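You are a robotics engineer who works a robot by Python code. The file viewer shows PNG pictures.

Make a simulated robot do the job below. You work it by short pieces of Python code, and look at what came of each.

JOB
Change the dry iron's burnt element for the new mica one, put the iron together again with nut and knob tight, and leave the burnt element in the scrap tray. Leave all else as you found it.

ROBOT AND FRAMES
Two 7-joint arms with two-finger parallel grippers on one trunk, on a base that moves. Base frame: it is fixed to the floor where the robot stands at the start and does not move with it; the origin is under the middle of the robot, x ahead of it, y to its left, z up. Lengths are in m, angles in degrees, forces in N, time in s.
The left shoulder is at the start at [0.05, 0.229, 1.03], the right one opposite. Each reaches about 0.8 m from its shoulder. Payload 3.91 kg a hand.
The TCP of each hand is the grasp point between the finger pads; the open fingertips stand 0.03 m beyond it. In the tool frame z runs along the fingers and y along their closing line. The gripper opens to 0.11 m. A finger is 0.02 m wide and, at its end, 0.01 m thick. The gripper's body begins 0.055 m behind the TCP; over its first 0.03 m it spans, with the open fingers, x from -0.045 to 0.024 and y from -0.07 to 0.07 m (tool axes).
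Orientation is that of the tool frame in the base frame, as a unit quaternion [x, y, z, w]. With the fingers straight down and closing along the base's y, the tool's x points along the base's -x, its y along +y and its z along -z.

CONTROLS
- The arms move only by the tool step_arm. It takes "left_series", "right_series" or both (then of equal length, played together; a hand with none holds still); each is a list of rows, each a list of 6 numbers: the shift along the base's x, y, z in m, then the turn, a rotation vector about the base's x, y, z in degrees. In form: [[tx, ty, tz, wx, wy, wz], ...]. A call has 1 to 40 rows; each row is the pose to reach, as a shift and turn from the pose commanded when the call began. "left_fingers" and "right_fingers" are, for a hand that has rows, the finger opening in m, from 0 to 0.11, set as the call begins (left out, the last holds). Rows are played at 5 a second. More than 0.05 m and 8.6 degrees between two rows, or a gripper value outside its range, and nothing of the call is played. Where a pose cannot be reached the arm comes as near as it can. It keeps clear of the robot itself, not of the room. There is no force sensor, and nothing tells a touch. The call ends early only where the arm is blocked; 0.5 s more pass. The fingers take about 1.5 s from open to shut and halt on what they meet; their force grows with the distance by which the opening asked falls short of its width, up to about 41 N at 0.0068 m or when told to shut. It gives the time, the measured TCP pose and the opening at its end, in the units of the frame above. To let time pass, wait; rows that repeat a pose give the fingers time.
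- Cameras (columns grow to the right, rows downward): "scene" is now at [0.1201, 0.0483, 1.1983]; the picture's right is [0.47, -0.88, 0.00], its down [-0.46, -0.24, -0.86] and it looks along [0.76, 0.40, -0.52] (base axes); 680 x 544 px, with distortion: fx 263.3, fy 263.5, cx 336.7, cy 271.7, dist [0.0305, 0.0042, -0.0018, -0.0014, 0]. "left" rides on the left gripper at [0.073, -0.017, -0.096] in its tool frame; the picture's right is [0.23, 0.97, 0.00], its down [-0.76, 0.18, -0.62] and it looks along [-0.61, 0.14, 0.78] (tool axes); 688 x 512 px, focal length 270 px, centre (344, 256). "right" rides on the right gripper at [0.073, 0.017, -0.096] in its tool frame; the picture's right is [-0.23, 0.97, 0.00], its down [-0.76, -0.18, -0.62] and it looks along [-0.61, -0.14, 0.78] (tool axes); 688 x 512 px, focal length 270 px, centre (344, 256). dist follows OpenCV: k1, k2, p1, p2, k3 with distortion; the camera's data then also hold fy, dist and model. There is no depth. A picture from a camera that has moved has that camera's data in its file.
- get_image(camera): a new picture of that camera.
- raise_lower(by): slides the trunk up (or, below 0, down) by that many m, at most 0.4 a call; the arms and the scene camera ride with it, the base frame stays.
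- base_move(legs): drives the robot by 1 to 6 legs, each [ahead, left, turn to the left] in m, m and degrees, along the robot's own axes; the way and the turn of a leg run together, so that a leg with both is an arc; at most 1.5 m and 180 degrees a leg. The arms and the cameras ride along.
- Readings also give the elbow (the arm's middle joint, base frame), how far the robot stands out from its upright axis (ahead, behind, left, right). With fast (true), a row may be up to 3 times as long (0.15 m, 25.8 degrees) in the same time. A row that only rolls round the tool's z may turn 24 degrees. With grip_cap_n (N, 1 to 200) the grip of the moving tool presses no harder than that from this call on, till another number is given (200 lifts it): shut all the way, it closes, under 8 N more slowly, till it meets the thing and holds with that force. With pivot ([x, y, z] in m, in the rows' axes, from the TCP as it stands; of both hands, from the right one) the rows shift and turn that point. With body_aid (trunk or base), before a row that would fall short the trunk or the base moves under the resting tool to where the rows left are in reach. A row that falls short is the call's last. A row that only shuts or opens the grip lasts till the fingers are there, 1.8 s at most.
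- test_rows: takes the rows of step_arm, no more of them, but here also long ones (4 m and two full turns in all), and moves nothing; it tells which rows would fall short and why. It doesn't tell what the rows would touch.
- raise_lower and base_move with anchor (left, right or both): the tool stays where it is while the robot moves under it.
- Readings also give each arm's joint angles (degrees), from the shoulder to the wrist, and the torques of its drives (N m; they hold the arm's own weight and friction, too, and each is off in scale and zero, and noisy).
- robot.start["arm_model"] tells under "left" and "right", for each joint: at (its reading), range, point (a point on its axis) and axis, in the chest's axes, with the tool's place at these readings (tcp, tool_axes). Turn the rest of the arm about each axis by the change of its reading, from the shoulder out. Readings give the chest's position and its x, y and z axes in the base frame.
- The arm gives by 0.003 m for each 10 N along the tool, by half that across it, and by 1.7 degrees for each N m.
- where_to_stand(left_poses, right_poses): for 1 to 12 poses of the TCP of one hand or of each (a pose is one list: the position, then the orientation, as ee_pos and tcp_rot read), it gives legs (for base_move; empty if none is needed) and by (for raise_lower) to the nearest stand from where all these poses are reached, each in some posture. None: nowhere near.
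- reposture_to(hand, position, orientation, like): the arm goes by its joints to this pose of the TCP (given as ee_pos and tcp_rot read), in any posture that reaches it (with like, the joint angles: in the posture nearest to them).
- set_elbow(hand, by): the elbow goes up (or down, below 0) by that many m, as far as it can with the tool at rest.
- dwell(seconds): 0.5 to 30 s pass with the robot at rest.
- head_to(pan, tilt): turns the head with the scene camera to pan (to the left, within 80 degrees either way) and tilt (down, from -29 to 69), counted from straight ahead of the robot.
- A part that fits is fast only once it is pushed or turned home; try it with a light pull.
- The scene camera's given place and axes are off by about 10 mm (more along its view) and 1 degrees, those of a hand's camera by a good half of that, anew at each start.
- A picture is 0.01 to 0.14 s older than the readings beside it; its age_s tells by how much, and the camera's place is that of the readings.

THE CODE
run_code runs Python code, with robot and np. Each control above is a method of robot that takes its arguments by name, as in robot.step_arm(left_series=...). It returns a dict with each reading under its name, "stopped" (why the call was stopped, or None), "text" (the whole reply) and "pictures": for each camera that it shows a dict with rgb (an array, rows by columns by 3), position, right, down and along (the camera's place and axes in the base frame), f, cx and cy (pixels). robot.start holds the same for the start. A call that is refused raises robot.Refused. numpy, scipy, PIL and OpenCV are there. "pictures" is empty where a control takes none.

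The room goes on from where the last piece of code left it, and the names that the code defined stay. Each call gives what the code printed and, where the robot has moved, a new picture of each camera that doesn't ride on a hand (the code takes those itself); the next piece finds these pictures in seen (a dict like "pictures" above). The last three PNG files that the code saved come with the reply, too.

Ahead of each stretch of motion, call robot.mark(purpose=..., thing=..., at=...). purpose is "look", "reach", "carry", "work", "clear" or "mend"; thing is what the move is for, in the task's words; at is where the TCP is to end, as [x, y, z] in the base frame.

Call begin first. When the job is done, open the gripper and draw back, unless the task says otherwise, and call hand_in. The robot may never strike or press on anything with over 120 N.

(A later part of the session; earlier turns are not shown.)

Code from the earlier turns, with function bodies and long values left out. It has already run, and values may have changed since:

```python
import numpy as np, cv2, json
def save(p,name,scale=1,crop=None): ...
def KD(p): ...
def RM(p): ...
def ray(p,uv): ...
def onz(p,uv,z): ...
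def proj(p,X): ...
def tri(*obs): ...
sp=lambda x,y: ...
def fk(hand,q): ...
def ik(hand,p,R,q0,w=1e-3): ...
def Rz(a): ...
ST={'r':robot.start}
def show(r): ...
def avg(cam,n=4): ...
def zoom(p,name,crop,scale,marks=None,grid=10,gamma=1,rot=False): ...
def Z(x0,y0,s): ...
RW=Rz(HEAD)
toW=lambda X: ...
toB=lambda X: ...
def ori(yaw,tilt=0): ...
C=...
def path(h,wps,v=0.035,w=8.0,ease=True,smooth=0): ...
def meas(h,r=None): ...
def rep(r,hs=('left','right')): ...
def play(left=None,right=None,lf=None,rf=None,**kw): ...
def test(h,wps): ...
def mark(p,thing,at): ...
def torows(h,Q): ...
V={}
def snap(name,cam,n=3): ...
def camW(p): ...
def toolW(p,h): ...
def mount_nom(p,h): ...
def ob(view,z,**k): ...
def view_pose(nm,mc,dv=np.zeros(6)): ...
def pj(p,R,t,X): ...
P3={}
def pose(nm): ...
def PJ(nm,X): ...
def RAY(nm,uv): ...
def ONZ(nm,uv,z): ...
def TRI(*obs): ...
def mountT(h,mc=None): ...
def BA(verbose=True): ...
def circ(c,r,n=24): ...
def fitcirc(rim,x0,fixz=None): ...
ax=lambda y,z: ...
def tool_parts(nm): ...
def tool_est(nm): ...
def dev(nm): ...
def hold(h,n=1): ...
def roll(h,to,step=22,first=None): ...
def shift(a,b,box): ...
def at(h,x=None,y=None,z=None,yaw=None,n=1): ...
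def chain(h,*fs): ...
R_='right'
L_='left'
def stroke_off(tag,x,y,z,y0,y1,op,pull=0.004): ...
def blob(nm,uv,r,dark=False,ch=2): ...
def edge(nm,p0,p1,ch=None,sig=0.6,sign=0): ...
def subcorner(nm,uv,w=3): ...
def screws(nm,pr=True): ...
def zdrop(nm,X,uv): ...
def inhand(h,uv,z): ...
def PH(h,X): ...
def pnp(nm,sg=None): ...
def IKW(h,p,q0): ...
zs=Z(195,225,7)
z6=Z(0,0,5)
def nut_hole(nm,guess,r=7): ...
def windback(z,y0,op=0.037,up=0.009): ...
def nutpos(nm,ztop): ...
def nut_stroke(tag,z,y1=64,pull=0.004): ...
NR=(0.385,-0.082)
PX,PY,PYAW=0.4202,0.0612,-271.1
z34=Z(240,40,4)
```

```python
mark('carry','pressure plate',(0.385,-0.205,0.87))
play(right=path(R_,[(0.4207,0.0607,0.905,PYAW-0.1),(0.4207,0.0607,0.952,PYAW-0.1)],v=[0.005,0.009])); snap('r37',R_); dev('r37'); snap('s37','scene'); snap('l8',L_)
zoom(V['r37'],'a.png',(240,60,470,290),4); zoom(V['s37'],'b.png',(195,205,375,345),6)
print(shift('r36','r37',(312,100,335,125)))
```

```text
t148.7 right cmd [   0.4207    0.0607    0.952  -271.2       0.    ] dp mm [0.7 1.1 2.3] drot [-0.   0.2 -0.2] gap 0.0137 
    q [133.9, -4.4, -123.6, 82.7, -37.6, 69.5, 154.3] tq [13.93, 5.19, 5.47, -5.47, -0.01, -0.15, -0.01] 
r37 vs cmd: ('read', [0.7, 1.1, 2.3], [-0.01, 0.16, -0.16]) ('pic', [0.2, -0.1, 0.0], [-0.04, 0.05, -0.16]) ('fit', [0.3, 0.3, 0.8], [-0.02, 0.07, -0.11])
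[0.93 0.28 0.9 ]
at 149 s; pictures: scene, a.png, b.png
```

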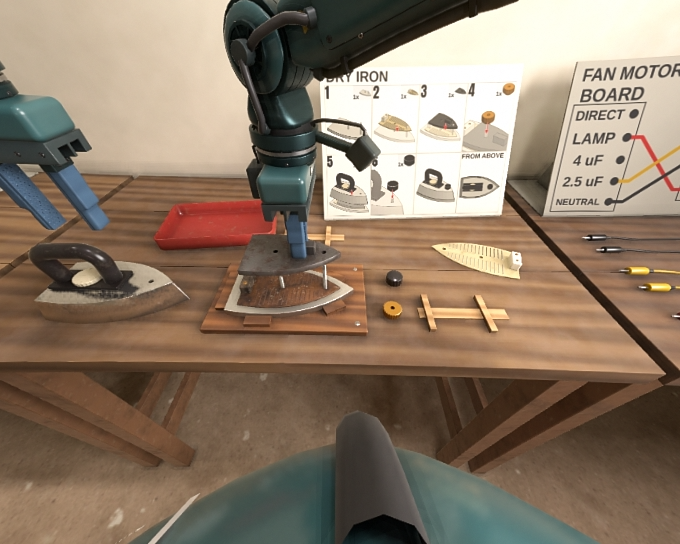

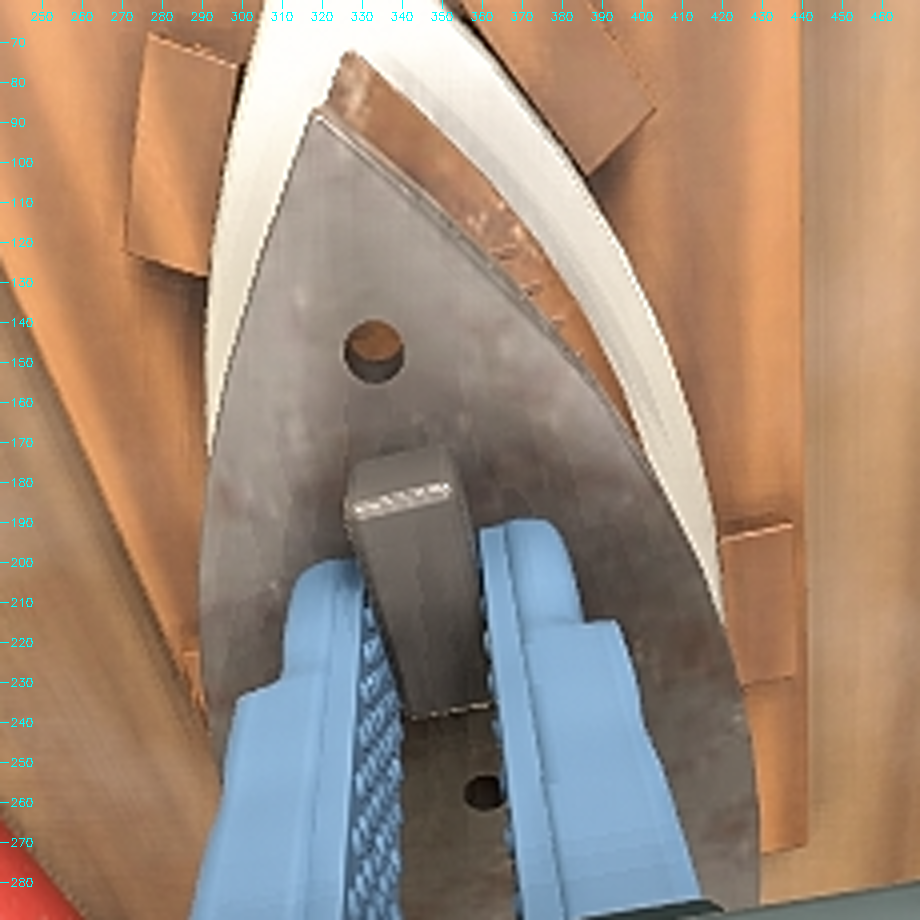

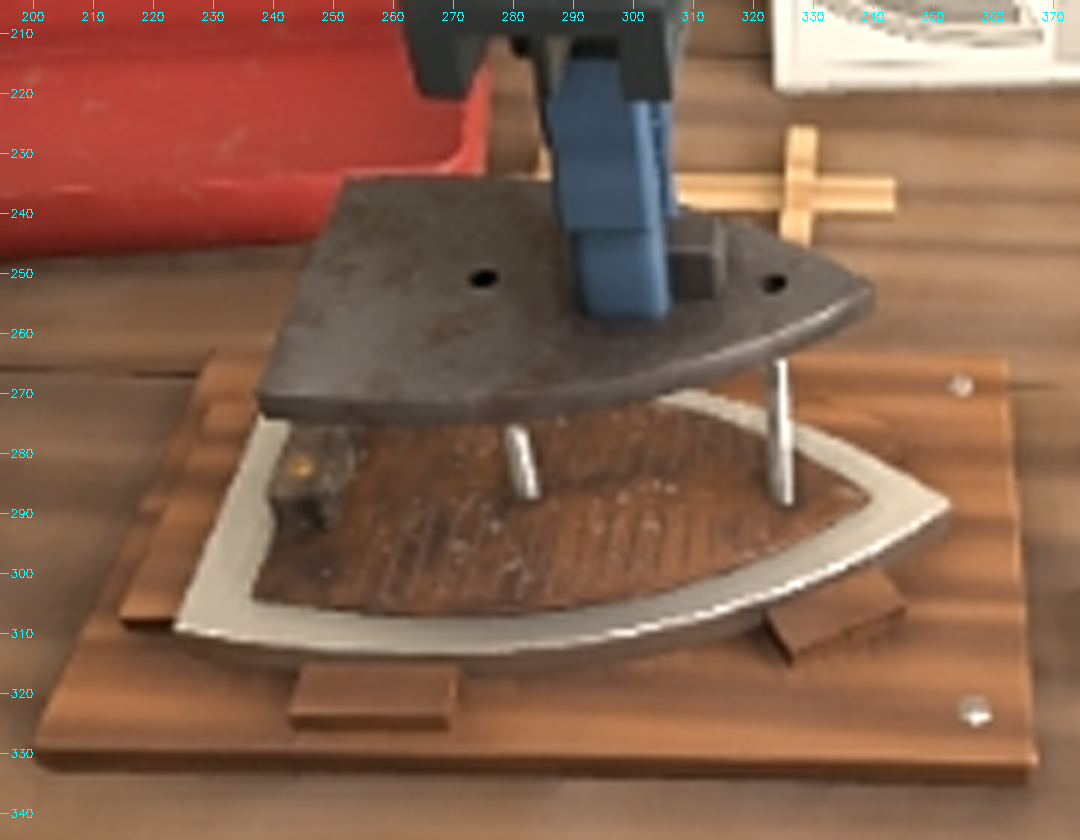

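```python
PR=(0.3855,-0.204)
Qr=path(R_,[(0.418,0.04,0.958,PYAW-0.1),(0.39,-0.17,0.94,PYAW),(PR[0],PR[1],0.91,PYAW),(PR[0],PR[1],0.88,PYAW),(PR[0],PR[1],0.8675,PYAW)],v=[0.015,0.03,0.02,0.012,0.005],smooth=1)
n=len(Qr); Ql=path(L_,[(0.42,0.19,0.965,-1.1),(0.4216,0.1512,0.935,-1.1),(0.4216,0.1512,0.905,-1.1)],v=[0.02,0.016,0.01],smooth=1); print(n,len(Ql))
Ql=np.vstack([hold(L_,max(1,n-len(Ql))),Ql])
play(right=Qr,left=Ql,lf=0.034); snap('r38',R_); dev('r38'); snap('l9',L_); dev('l9'); snap('s38','scene')
zoom(V['l9'],'a.png',(100,60,460,310),3.5,marks=PJ('l9',[P3[k] for k in['o_t1','o_t2','stud1','sole_cf','cr_f1','cr_f2','cr_b1']])); zoom(V['s38'],'b.png',(380,230,540,345),7)
print(shift('r37','r38',(322,135,345,160)))
```

```text
17 15
t152.5 left cmd [ 0.4216  0.1512  0.905  -1.1     0.    ] dp mm [-1.3 -1.4 -0.2] drot [-0.1  0.1  0.1] gap 0.0338 
    q [109.6, 41.1, -102.0, 109.2, 104.4, -86.2, 65.0] tq [11.98, -0.57, 6.11, -1.52, 0.05, 0.05, 0.04] 
t152.5 right cmd [   0.3855   -0.204     0.8675 -271.1       0.    ] dp mm [ 0.3 -0.   1.6] drot [-0.   0.2 -0.3] gap 0.0137 
    q [126.2, 47.4, -127.3, 120.4, -73.2, 71.1, 153.5] tq [11.53, -2.27, 6.75, -1.63, -0.08, -0.19, -0.08] 
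r38 vs cmd: ('read', [0.3, -0.0, 1.6], [-0.01, 0.16, -0.26]) ('pic', [-0.0, 0.4, 0.9], [-0.09, 0.06, -0.16]) ('fit', [0.1, 0.1, 0.8], [-0.03, 0.07, -0.14])
l9 vs cmd: ('read', [-1.3, -1.4, -0.2], [-0.12, 0.11, 0.11]) ('pic', [1.3, 1.3, -1.7], [-0.13, 0.08, 0.02]) ('fit', [0.0, -0.0, -0.6], [-0.08, 0.06, 0.04])
[ 0.2  -0.53  0.95]
at 152 s; pictures: scene, a.png, b.png
```

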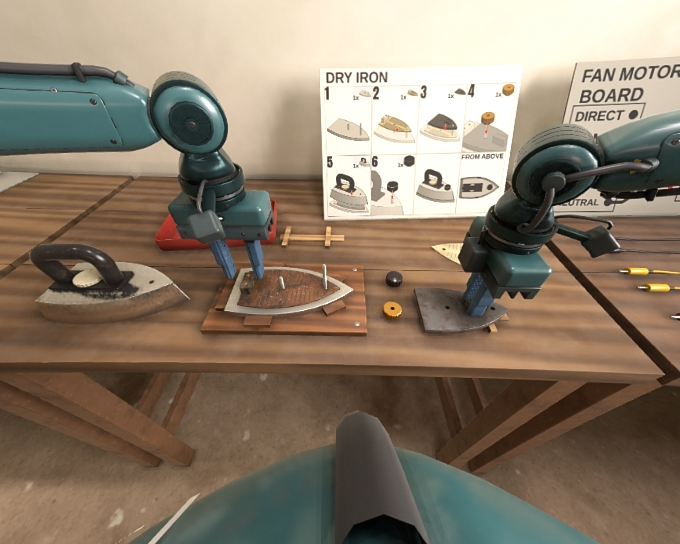

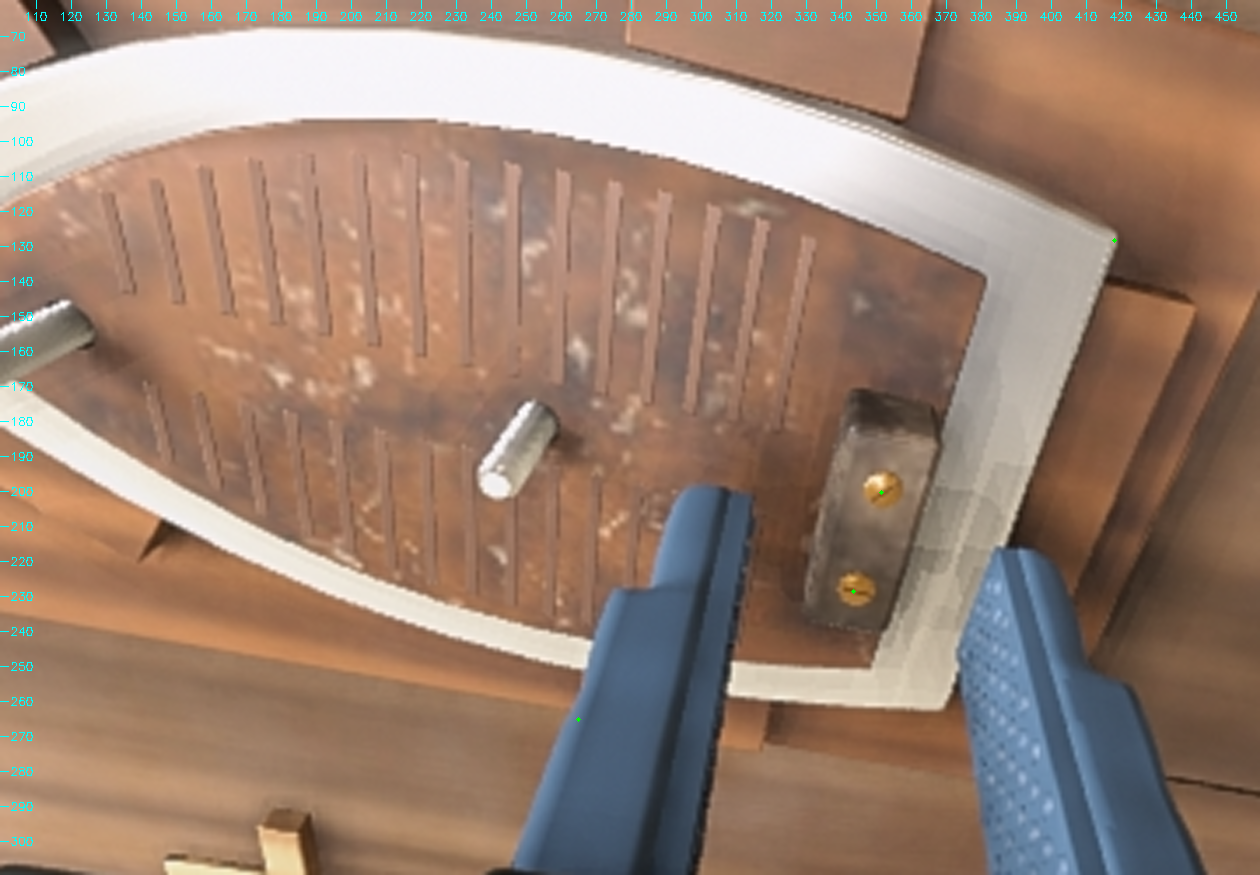

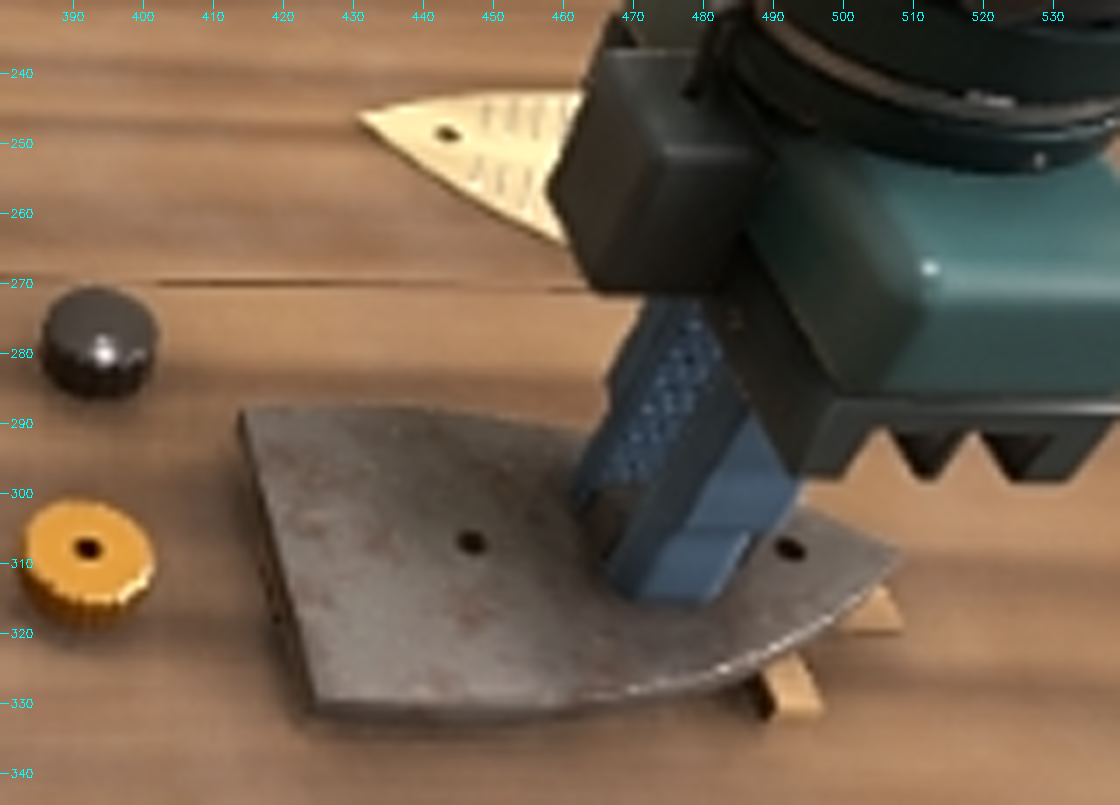

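```python
z9=Z(100,60,3.5)
ob('l9',z9,o_t1=(882,489),o_t2=(855,589),stud2=(495,486),sole_cf=(1117,238),sole_cb=(945,709),hc_f=(1194,305),oe_cf=(987,276),oe_cb=(871,668))
ob('l7',z6,sole_cb=(862,874),hc_f=(924,358),oe_cf=(648,312),oe_cb=(741,803)); ob('l6',z6,sole_cb=(862,873),hc_f=(924,357),oe_cf=(648,311),oe_cb=(740,802))
ob('s21',zs,sole_cb=(327,303),hc_f=(141,579),oe_cf=(294,555))
BA(['stud1','stud2','o_t1','o_t2','sole_cf','sole_cb','nose_lo','oe_cf','oe_cb','e_h1','e_h2','e_t1','e_t2','q7'])
zoom(V['l6'],'a.png',(135,225,365,345),5); zoom(V['s21'],'b.png',(145,190,295,260),8)
```

```text
cost 150.22672322725904 n 822 finger [0.0096 0.0298 0.0009]
scene [-5.7  1.9  7. ] [ 0.94 -0.13 -0.05] +- [1.1 1.5 1.1] [0.15 0.14 0.1 ]
left [-2.  -2.8  5.9] [0.35 0.3  0.12] +- [0.4 0.8 0.9] [0.13 0.11 0.09]
right [-3.9  4.4 -3.6] [-0.19  0.49  0.12] +- [0.2 0.7 0.9] [0.07 0.07 0.06]
S1 rms 0.29 dv [ 0.1 -0.2  0.2] [ 0.08 -0.02 -0.03] [('nose_hi', [0.1, -1.1])]
S2 rms 0.26 dv [0.1 0.1 0.2] [-0.03  0.01  0.02] []
l1 rms 0.25 dv [ 0.2 -0.3 -0.2] [-0.05 -0.03 -0.03] []
l6 rms 0.16 dv [0.4 0.3 0.1] [ 0.02 -0.05  0.11] []
l7 rms 0.17 dv [-0.1 -0.2 -0.1] [-0.    0.04 -0.01] []
l9 rms 0.28 dv [ 0.1 -0.1  0.2] [ 0.01 -0.01 -0.04] []
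r0 rms 0.1 dv [0.2 0.1 0.1] [ 0.01 -0.05 -0.01] []
r1 rms 0.13 dv [ 0.1  0.6 -0. ] [ 0.06 -0.02 -0.08] []
r10 rms 0.19 dv [-0.6  0.3 -0.1] [ 0.04  0.07 -0.07] []
r13 rms 0.1 dv [-0.  -0.1 -0.1] [-0.    0.01 -0.01] []
r14 rms 0.24 dv [-0.1  0.2 -0.2] [0.03 0.02 0.03] []
r15 rms 0.15 dv [ 0.  -0.2 -0. ] [-0.08 -0.01 -0.08] []
r16 rms 0.07 dv [-0.2 -0.2 -0.1] [-0.01  0.    0.04] []
r17 rms 0.27 dv [-0.1  0.2  0.2] [ 0.13 -0.04  0.21] []
r2 rms 0.26 dv [-0.4 -0.1 -0.4] [-0.06  0.08 -0.02] [('knob_top', [1.1, -0.0])]
r21 rms 0.4 dv [ 0.4 -0.3  0.3] [ 0.05 -0.06  0.03] [('brd_fl', [1.6, 0.7])]
r22 rms 0.22 dv [-0.5 -0.  -0.4] [-0.01  0.01  0.02] []
r3 rms 0.21 dv [0.3 0.  0.7] [-0.05  0.   -0.03] []
r34 rms 0.39 dv [-0.2  0.2 -0.4] [-0.    0.03 -0.05] []
r4 rms 0.24 dv [-0.3  0.1 -0.3] [0.01 0.02 0.06] []
r5 rms 0.21 dv [-0.3 -0.3  0.1] [-0.03  0.03  0.04] []
r6 rms 0.19 dv [0.1 0.3 0.1] [ 0.02 -0.01 -0.03] []
r7 rms 0.39 dv [ 0.  -0.4  0.4] [ 0.03  0.03 -0.11] []
r9 rms 0.27 dv [0.9 0.2 0.2] [ 0.   -0.11  0.06] []
s17 rms 0.33 dv [-0.1  0.3 -0.2] [ 0.01 -0.01  0.02] []
s21 rms 0.32 dv [ 0.1  0.2 -0.3] [-0.03  0.01  0.02] [('pl_cb', [1.2, -0.0])]
s33 rms 0.28 dv [ 0.  -0.2 -0.1] [ 0.    0.01 -0.01] []
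nose_lo [ 0.4186 -0.0202  0.8425] [0.2 0.2 1.2]
e_h1 [ 0.5496 -0.213   0.8224] [0.7 0.5 1.4]
e_h2 [ 0.5233 -0.2778  0.8224] [0.7 0.6 1.4]
e_t1 [ 0.4946 -0.3256  0.8396] [1.1 0.7 1.6]
e_t2 [ 0.5112 -0.3324  0.8395] [1.2 0.7 1.6]
q7 [ 0.3522 -0.1346  0.8269] [0.3 0.3 1.2]
o_t1 [0.4127 0.1521 0.8633] [0.3 0.3 1.2]
o_t2 [0.4308 0.1518 0.8635] [0.3 0.3 1.2]
sole_cf [0.3754 0.1798 0.8425] [0.3 0.3 1.2]
stud1 [0.4198 0.0263 0.8972] [0.2 0.2 1.2]
stud2 [0.4211 0.0963 0.8686] [0.3 0.3 1.2]
sole_cb [0.4682 0.1785 0.8434] [0.4 0.4 1.3]
oe_cf [0.3844 0.1621 0.845 ] [0.3 0.3 1.2]
oe_cb [0.4581 0.1609 0.8465] [0.4 0.4 1.3]
at 152 s; pictures: a.png, b.png
```

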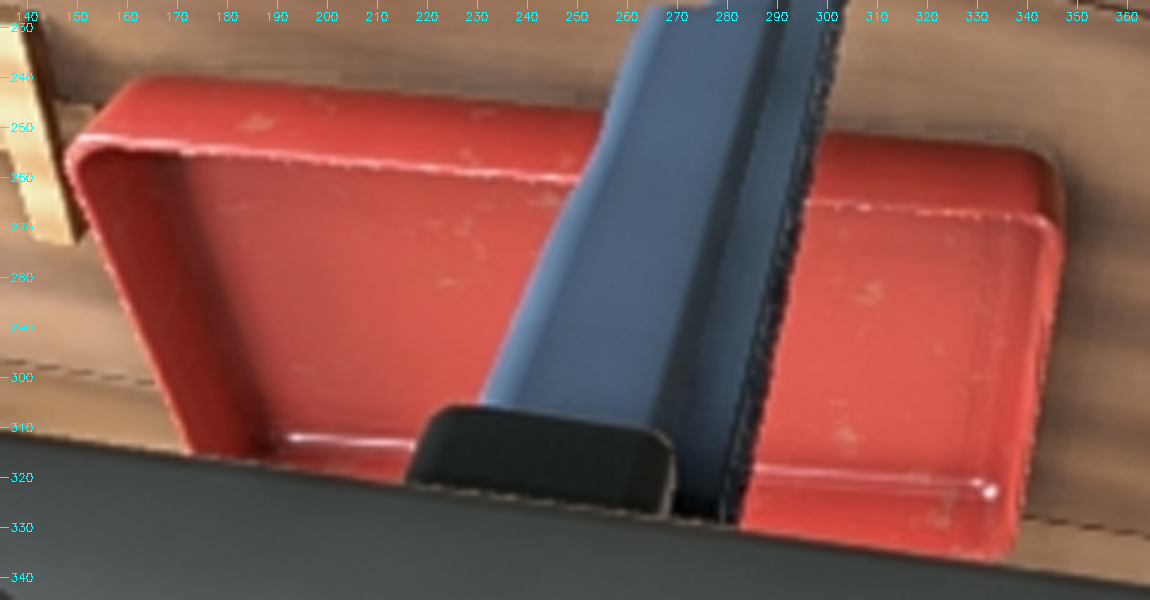

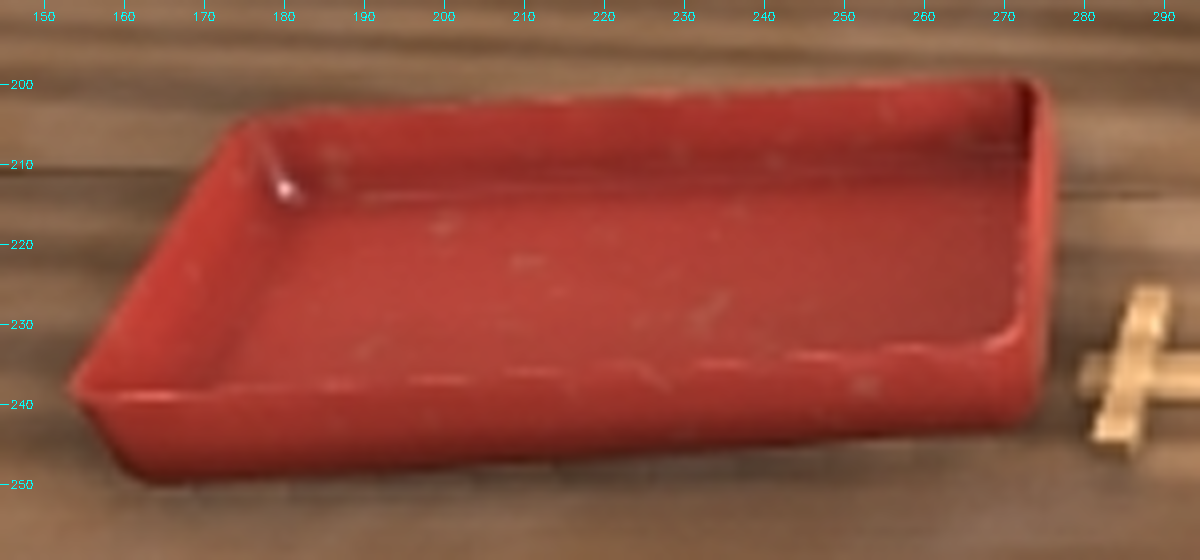

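```python
t6=Z(135,225,5); ts=Z(145,190,8)
for n,a,b in(('fr',(78,148),(1030,335)),('fl',(1052,220),(80,390)),('bl',(1008,552),(243,121)),('mark',(868,294),(365,349)),('mark2',(846,434),(443,223))):
    X,e=TRI(('l6',t6(*a)),('s21',ts(*b))); print(n,X,e)
print('br',ONZ('s21',ts(1040,80),0.848),'base',ONZ('s21',ts(145,483),0.819),ONZ('s21',ts(1025,420),0.819))
for tl in(0,10,15):
    C0=C[L_].copy(); test(L_,[(0.4216,0.1512,0.878,-1.1,tl),(0.4216,0.1512,0.94,-1.1,tl),(0.625,0.335,0.92,3,tl),(0.625,0.335,0.855,3,tl)])
    print(tl,IKW(L_,(0.625,0.335,0.855,3,tl),ST['r']['left_joint angles']))
print((RW.inv()*ori(0,15)).apply([0,0,1]))
```

```text
fr [0.5748 0.1394 0.8441] [[-0.2, 0.5], [-0.2, 0.9]]
fl [0.5408 0.3611 0.8505] [[-0.3, 0.4], [-0.3, 0.8]]
bl [0.6704 0.3787 0.8495] [[-0.1, 0.2], [-0.1, 0.3]]
mark [0.5968 0.3241 0.8261] [[0.2, -0.3], [0.2, -0.6]]
mark2 [0.6568 0.3261 0.8256] [[-0.0, 0.1], [-0.0, 0.1]]
br [0.7029 0.1574 0.848 ] base [0.5461 0.3621 0.819 ] [0.5746 0.1445 0.819 ]
every row is in reach
0 (array([  96.5297,   29.6036, -104.3077,   40.2341,  102.1193,  -87.2551,   12.6348]), np.float64(0.0008140259653859469))
every row is in reach
10 (array([  98.8235,   38.324 , -105.4226,   57.6211,   97.5154,  -76.0883,   21.5132]), np.float64(0.00040006398939376503))
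every row is in reach
15 (array([  99.6502,   41.7253, -106.1703,   64.3325,   94.3093,  -70.8225,   25.4616]), np.float64(0.0003055752215081714))
[ 0.2588 -0.     -0.9659]
at 152 s; pictures: scene
```

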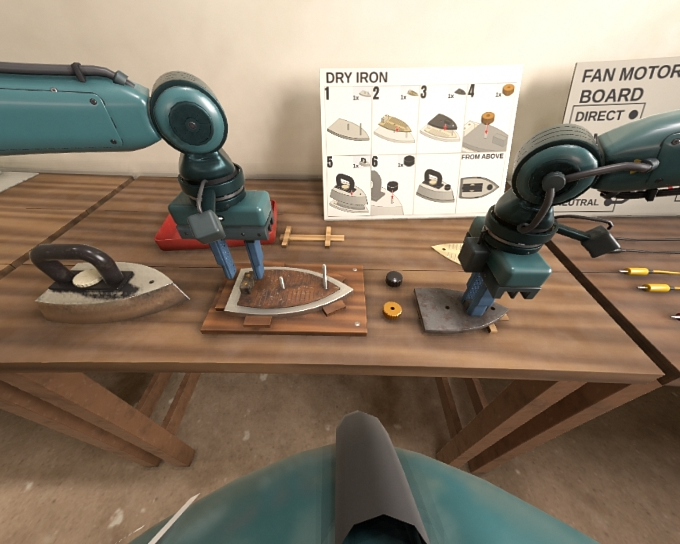

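```python
PLATE_REST=np.array([0.3855,-0.204,0.8688,PYAW])
mark('reach','burnt element',(0.4217,0.1518,0.879))
Ql=chain(L_,lambda:path(L_,[(0.4217,0.1518,0.879,-1.0)],v=0.008),lambda:hold(L_,1))
Qr=chain(R_,lambda:at(R_,z=0.8683,n=2),lambda:path(R_,[(PR[0],PR[1],0.905,PYAW)],v=0.013,ease=False))
play(left=Ql,right=Qr,rf=0.034); snap('l10',L_); dev('l10'); snap('r39',R_)
zoom(V['l10'],'a.png',(100,60,460,310),3.5)
z=0.879-0.8634
for g in(PJ('l10',P3['o_t1']),PJ('l10',P3['o_t2'])):
    u=blob('l10',g,8,ch=0); print(g,u,inhand(L_,u,z))
```

```text
t153.9 left cmd [ 0.4217  0.1518  0.879  -1.      0.    ] dp mm [-0.9 -0.7 -0.2] drot [-0.1  0.1  0. ] gap 0.0338 
    q [108.2, 41.2, -104.8, 110.3, 102.1, -82.8, 65.5] tq [11.94, 0.23, 6.22, -1.36, 0.06, 0.06, 0.0] 
t153.9 right cmd [   0.3855   -0.204     0.905  -271.1       0.    ] dp mm [0.3 1.6 0.7] drot [-0.  -0.  -0.3] gap 0.0336 
    q [130.0, 48.1, -124.3, 119.1, -68.4, 76.1, 151.8] tq [9.62, -3.13, 5.88, -2.33, -0.03, 0.07, -0.05] 
l10 vs cmd: ('read', [-0.9, -0.7, -0.2], [-0.12, 0.11, 0.01]) ('pic', [-0.1, -0.1, -1.8], [-0.34, 0.08, -0.15]) ('fit', [-0.3, -0.3, -0.7], [-0.15, 0.06, -0.04])
[352.1246 226.1808] [350.3652 227.009 ] [ 0.0077 -0.0002  0.0156]
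[343.161  256.8369] [342.4371 258.1304] [-0.0109  0.0004  0.0156]
at 154 s; pictures: scene, a.png
```

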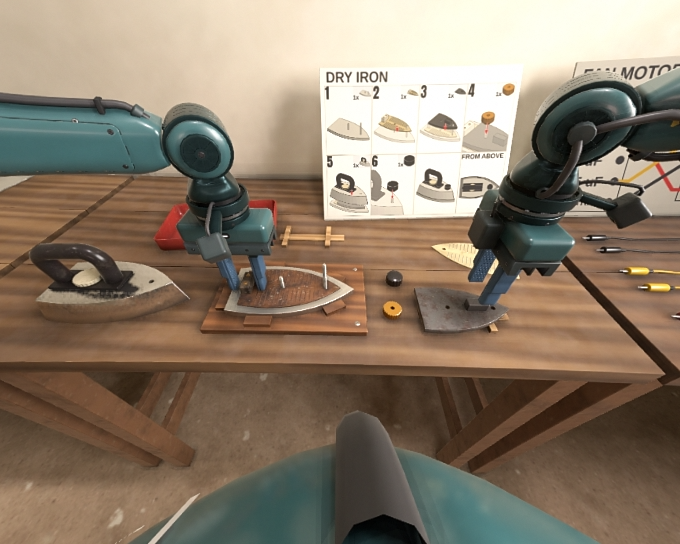

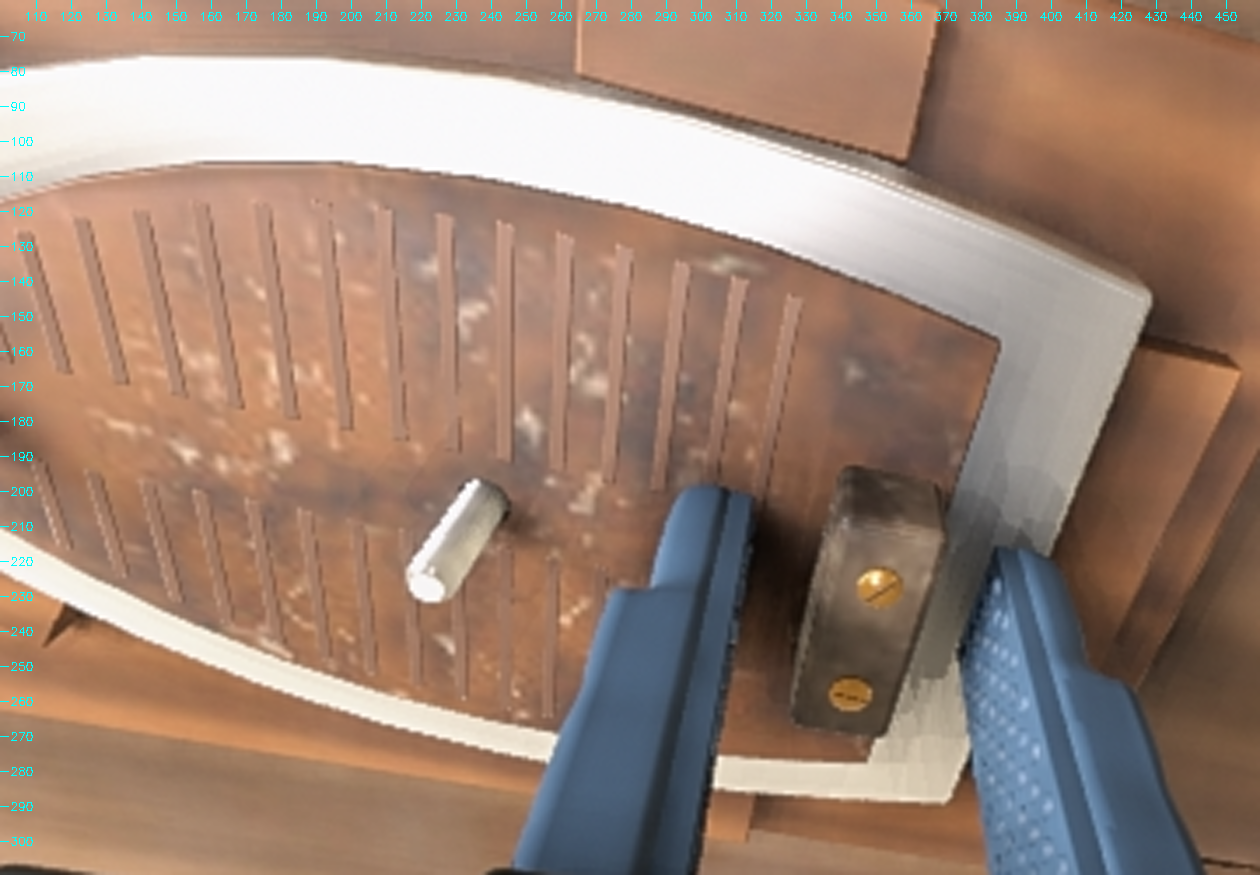

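```python
play(left=hold(L_,1),lf=0.0,grip_cap_n=28); snap('l11',L_); dev('l11')
mark('carry','burnt element',(0.6126,0.3243,0.86))
play(left=path(L_,[(0.4217,0.1518,0.90,-1.0),(0.4217,0.1518,0.946,-1.0)],v=[0.005,0.008])); snap('l12',L_); dev('l12'); snap('s40','scene')
zoom(V['l11'],'a.png',(20,60,460,310),3); zoom(V['l12'],'b.png',(20,60,460,310),3); zoom(V['s40'],'c.png',(195,205,375,345),6)
```

```text
t155.3 left cmd [ 0.4217  0.1518  0.879  -1.      0.    ] dp mm [-0.8 -0.6 -0.2] drot [-0.1  0.1  0. ] gap 0.0141 
    q [108.2, 41.2, -104.8, 110.3, 102.1, -82.8, 65.5] tq [11.99, -0.65, 6.06, -1.77, -0.01, 0.01, -0.03] 
l11 vs cmd: ('read', [-0.8, -0.6, -0.2], [-0.12, 0.11, 0.01]) ('pic', [-0.0, -0.1, -1.7], [-0.34, 0.09, -0.12]) ('fit', [-0.3, -0.2, -0.6], [-0.15, 0.06, -0.04])
t157.9 left cmd [ 0.4217  0.1518  0.946  -1.      0.    ] dp mm [-0.5 -0.3  0.2] drot [-0.1  0.1  0. ] gap 0.0141 
    q [113.7, 40.7, -99.4, 107.1, 109.0, -90.7, 64.0] tq [12.21, -1.02, 6.2, -2.56, 0.11, -0.05, -0.03] 
l12 vs cmd: ('read', [-0.5, -0.3, 0.2], [-0.12, 0.11, 0.01]) ('pic', [-0.6, 0.5, -0.7], [-0.2, 0.07, -0.06]) ('fit', [-0.4, 0.1, -0.2], [-0.11, 0.06, -0.02])
at 158 s; pictures: scene, a.png, b.png, c.png
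```

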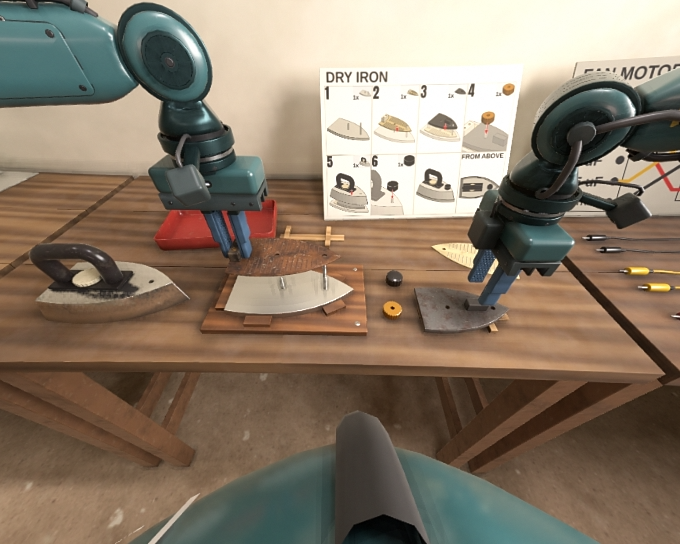

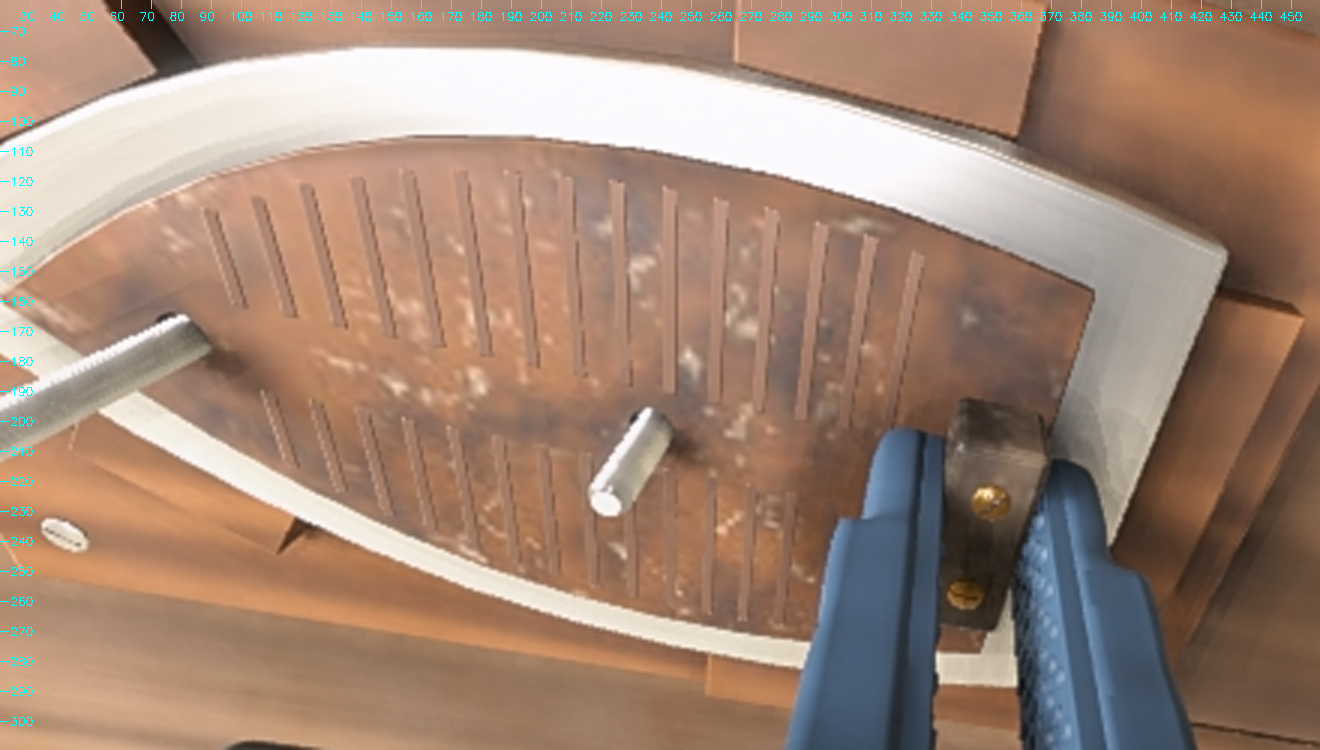

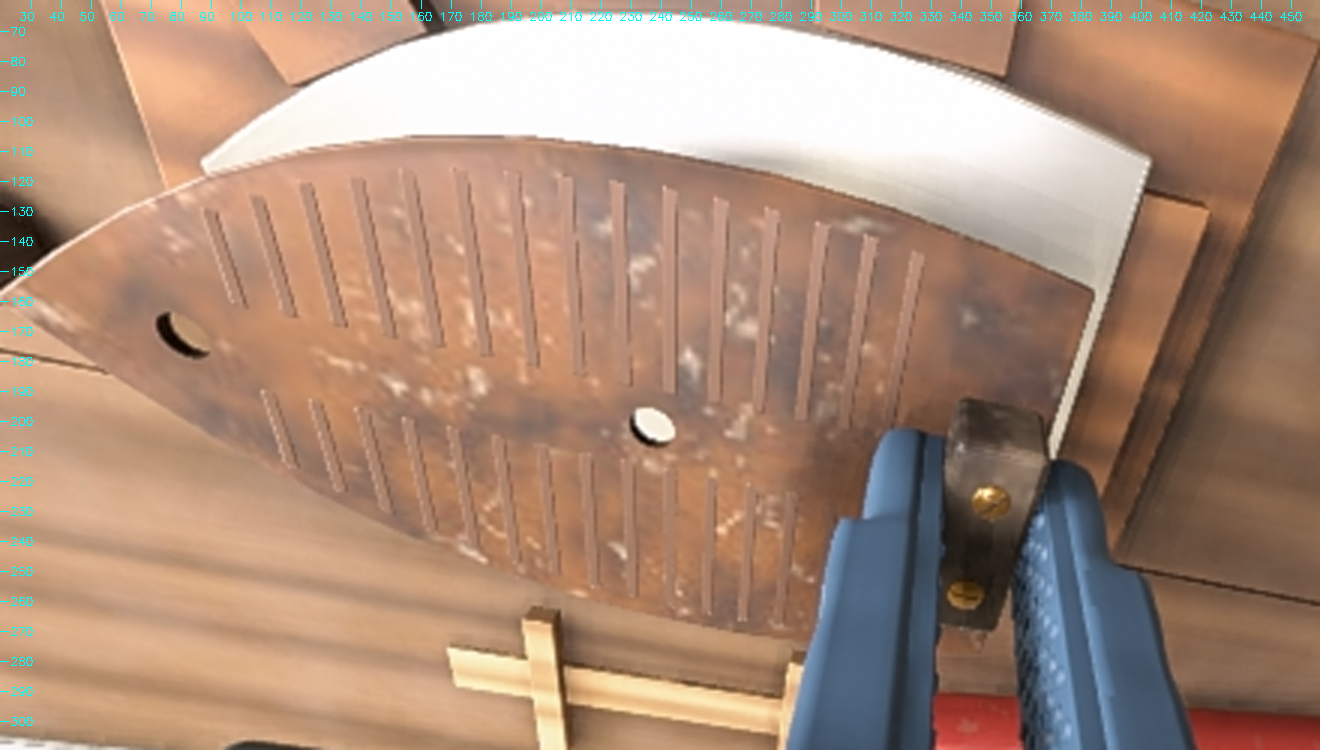

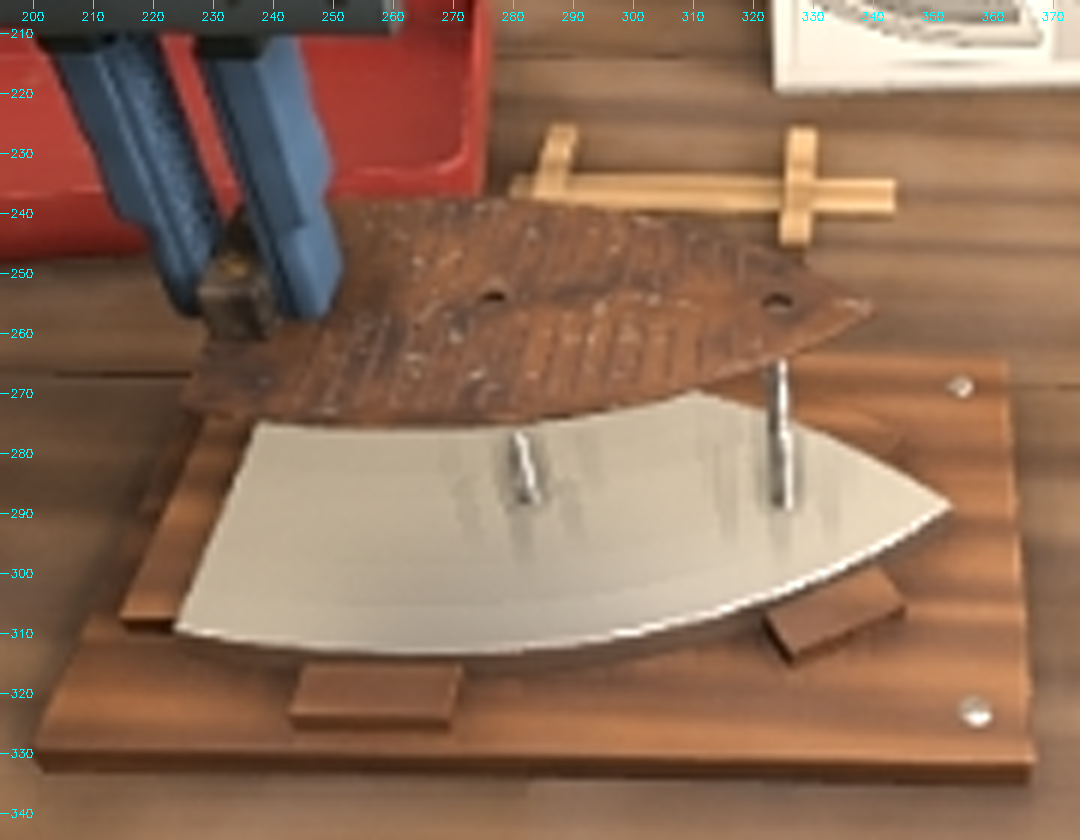

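```python
EB=(0.5026,-0.3291); EY=-22.1
Ql=path(L_,[(0.47,0.19,0.95,1),(0.60,0.31,0.925,8.2),(0.6126,0.3243,0.895,8.2),(0.6126,0.3243,0.868,8.2),(0.6126,0.3243,0.8585,8.2)],v=[0.018,0.022,0.016,0.009,0.004],smooth=1)
Qr=path(R_,[(0.40,-0.225,0.925,-225),(0.49,-0.315,0.93,-70),(EB[0],EB[1],0.91,-30),(EB[0],EB[1],0.885,EY)],v=[0.02,0.03,0.02,0.012],w=8.3,smooth=1); print(len(Ql),len(Qr))
play(left=Ql,right=Qr); snap('l13',L_); dev('l13'); snap('r40',R_); dev('r40'); snap('s41','scene')
save(V['l13'],'a.png',1.6); zoom(V['r40'],'b.png',(270,60,630,300),3.5,marks=PJ('r40',[P3[k] for k in['e_t1','e_t2','e_h1','e_h2','e_c1','e_tip']])); zoom(V['s41'],'c.png',(145,170,295,260),8)
```

```text
21 33
t165.0 left cmd [0.6126 0.3243 0.8585 8.2    0.    ] dp mm [ 1.2 -0.7 -0.4] drot [-0.1 -0.   0.1] gap 0.0141 
    q [98.1, 33.1, -105.0, 49.3, 102.1, -86.5, 23.2] tq [16.18, -0.4, 4.51, -1.34, -0.05, -0.05, 0.04] 
t165.0 right cmd [  0.5026  -0.3291   0.885  -22.1      0.    ] dp mm [-0.   0.5  0.4] drot [0.  0.1 0. ] gap 0.0336 
    q [108.6, 54.3, -108.5, 88.1, -79.1, 87.3, -126.0] tq [12.56, -2.35, 6.91, -0.75, -0.09, 0.01, 0.0] 
l13 vs cmd: ('read', [1.2, -0.7, -0.4], [-0.11, -0.02, 0.1]) ('pic', [-0.9, 0.2, -0.9], [-0.06, 0.09, 0.06]) ('fit', [0.1, -0.2, -0.4], [-0.06, 0.03, 0.05])
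r40 vs cmd: ('read', [-0.0, 0.5, 0.4], [0.01, 0.11, 0.02]) ('pic', [0.5, -0.6, 1.3], [-0.02, 0.23, 0.0]) ('fit', [0.2, -0.0, 0.6], [-0.0, 0.11, 0.01])
at 165 s; pictures: scene, a.png, b.png, c.png
```

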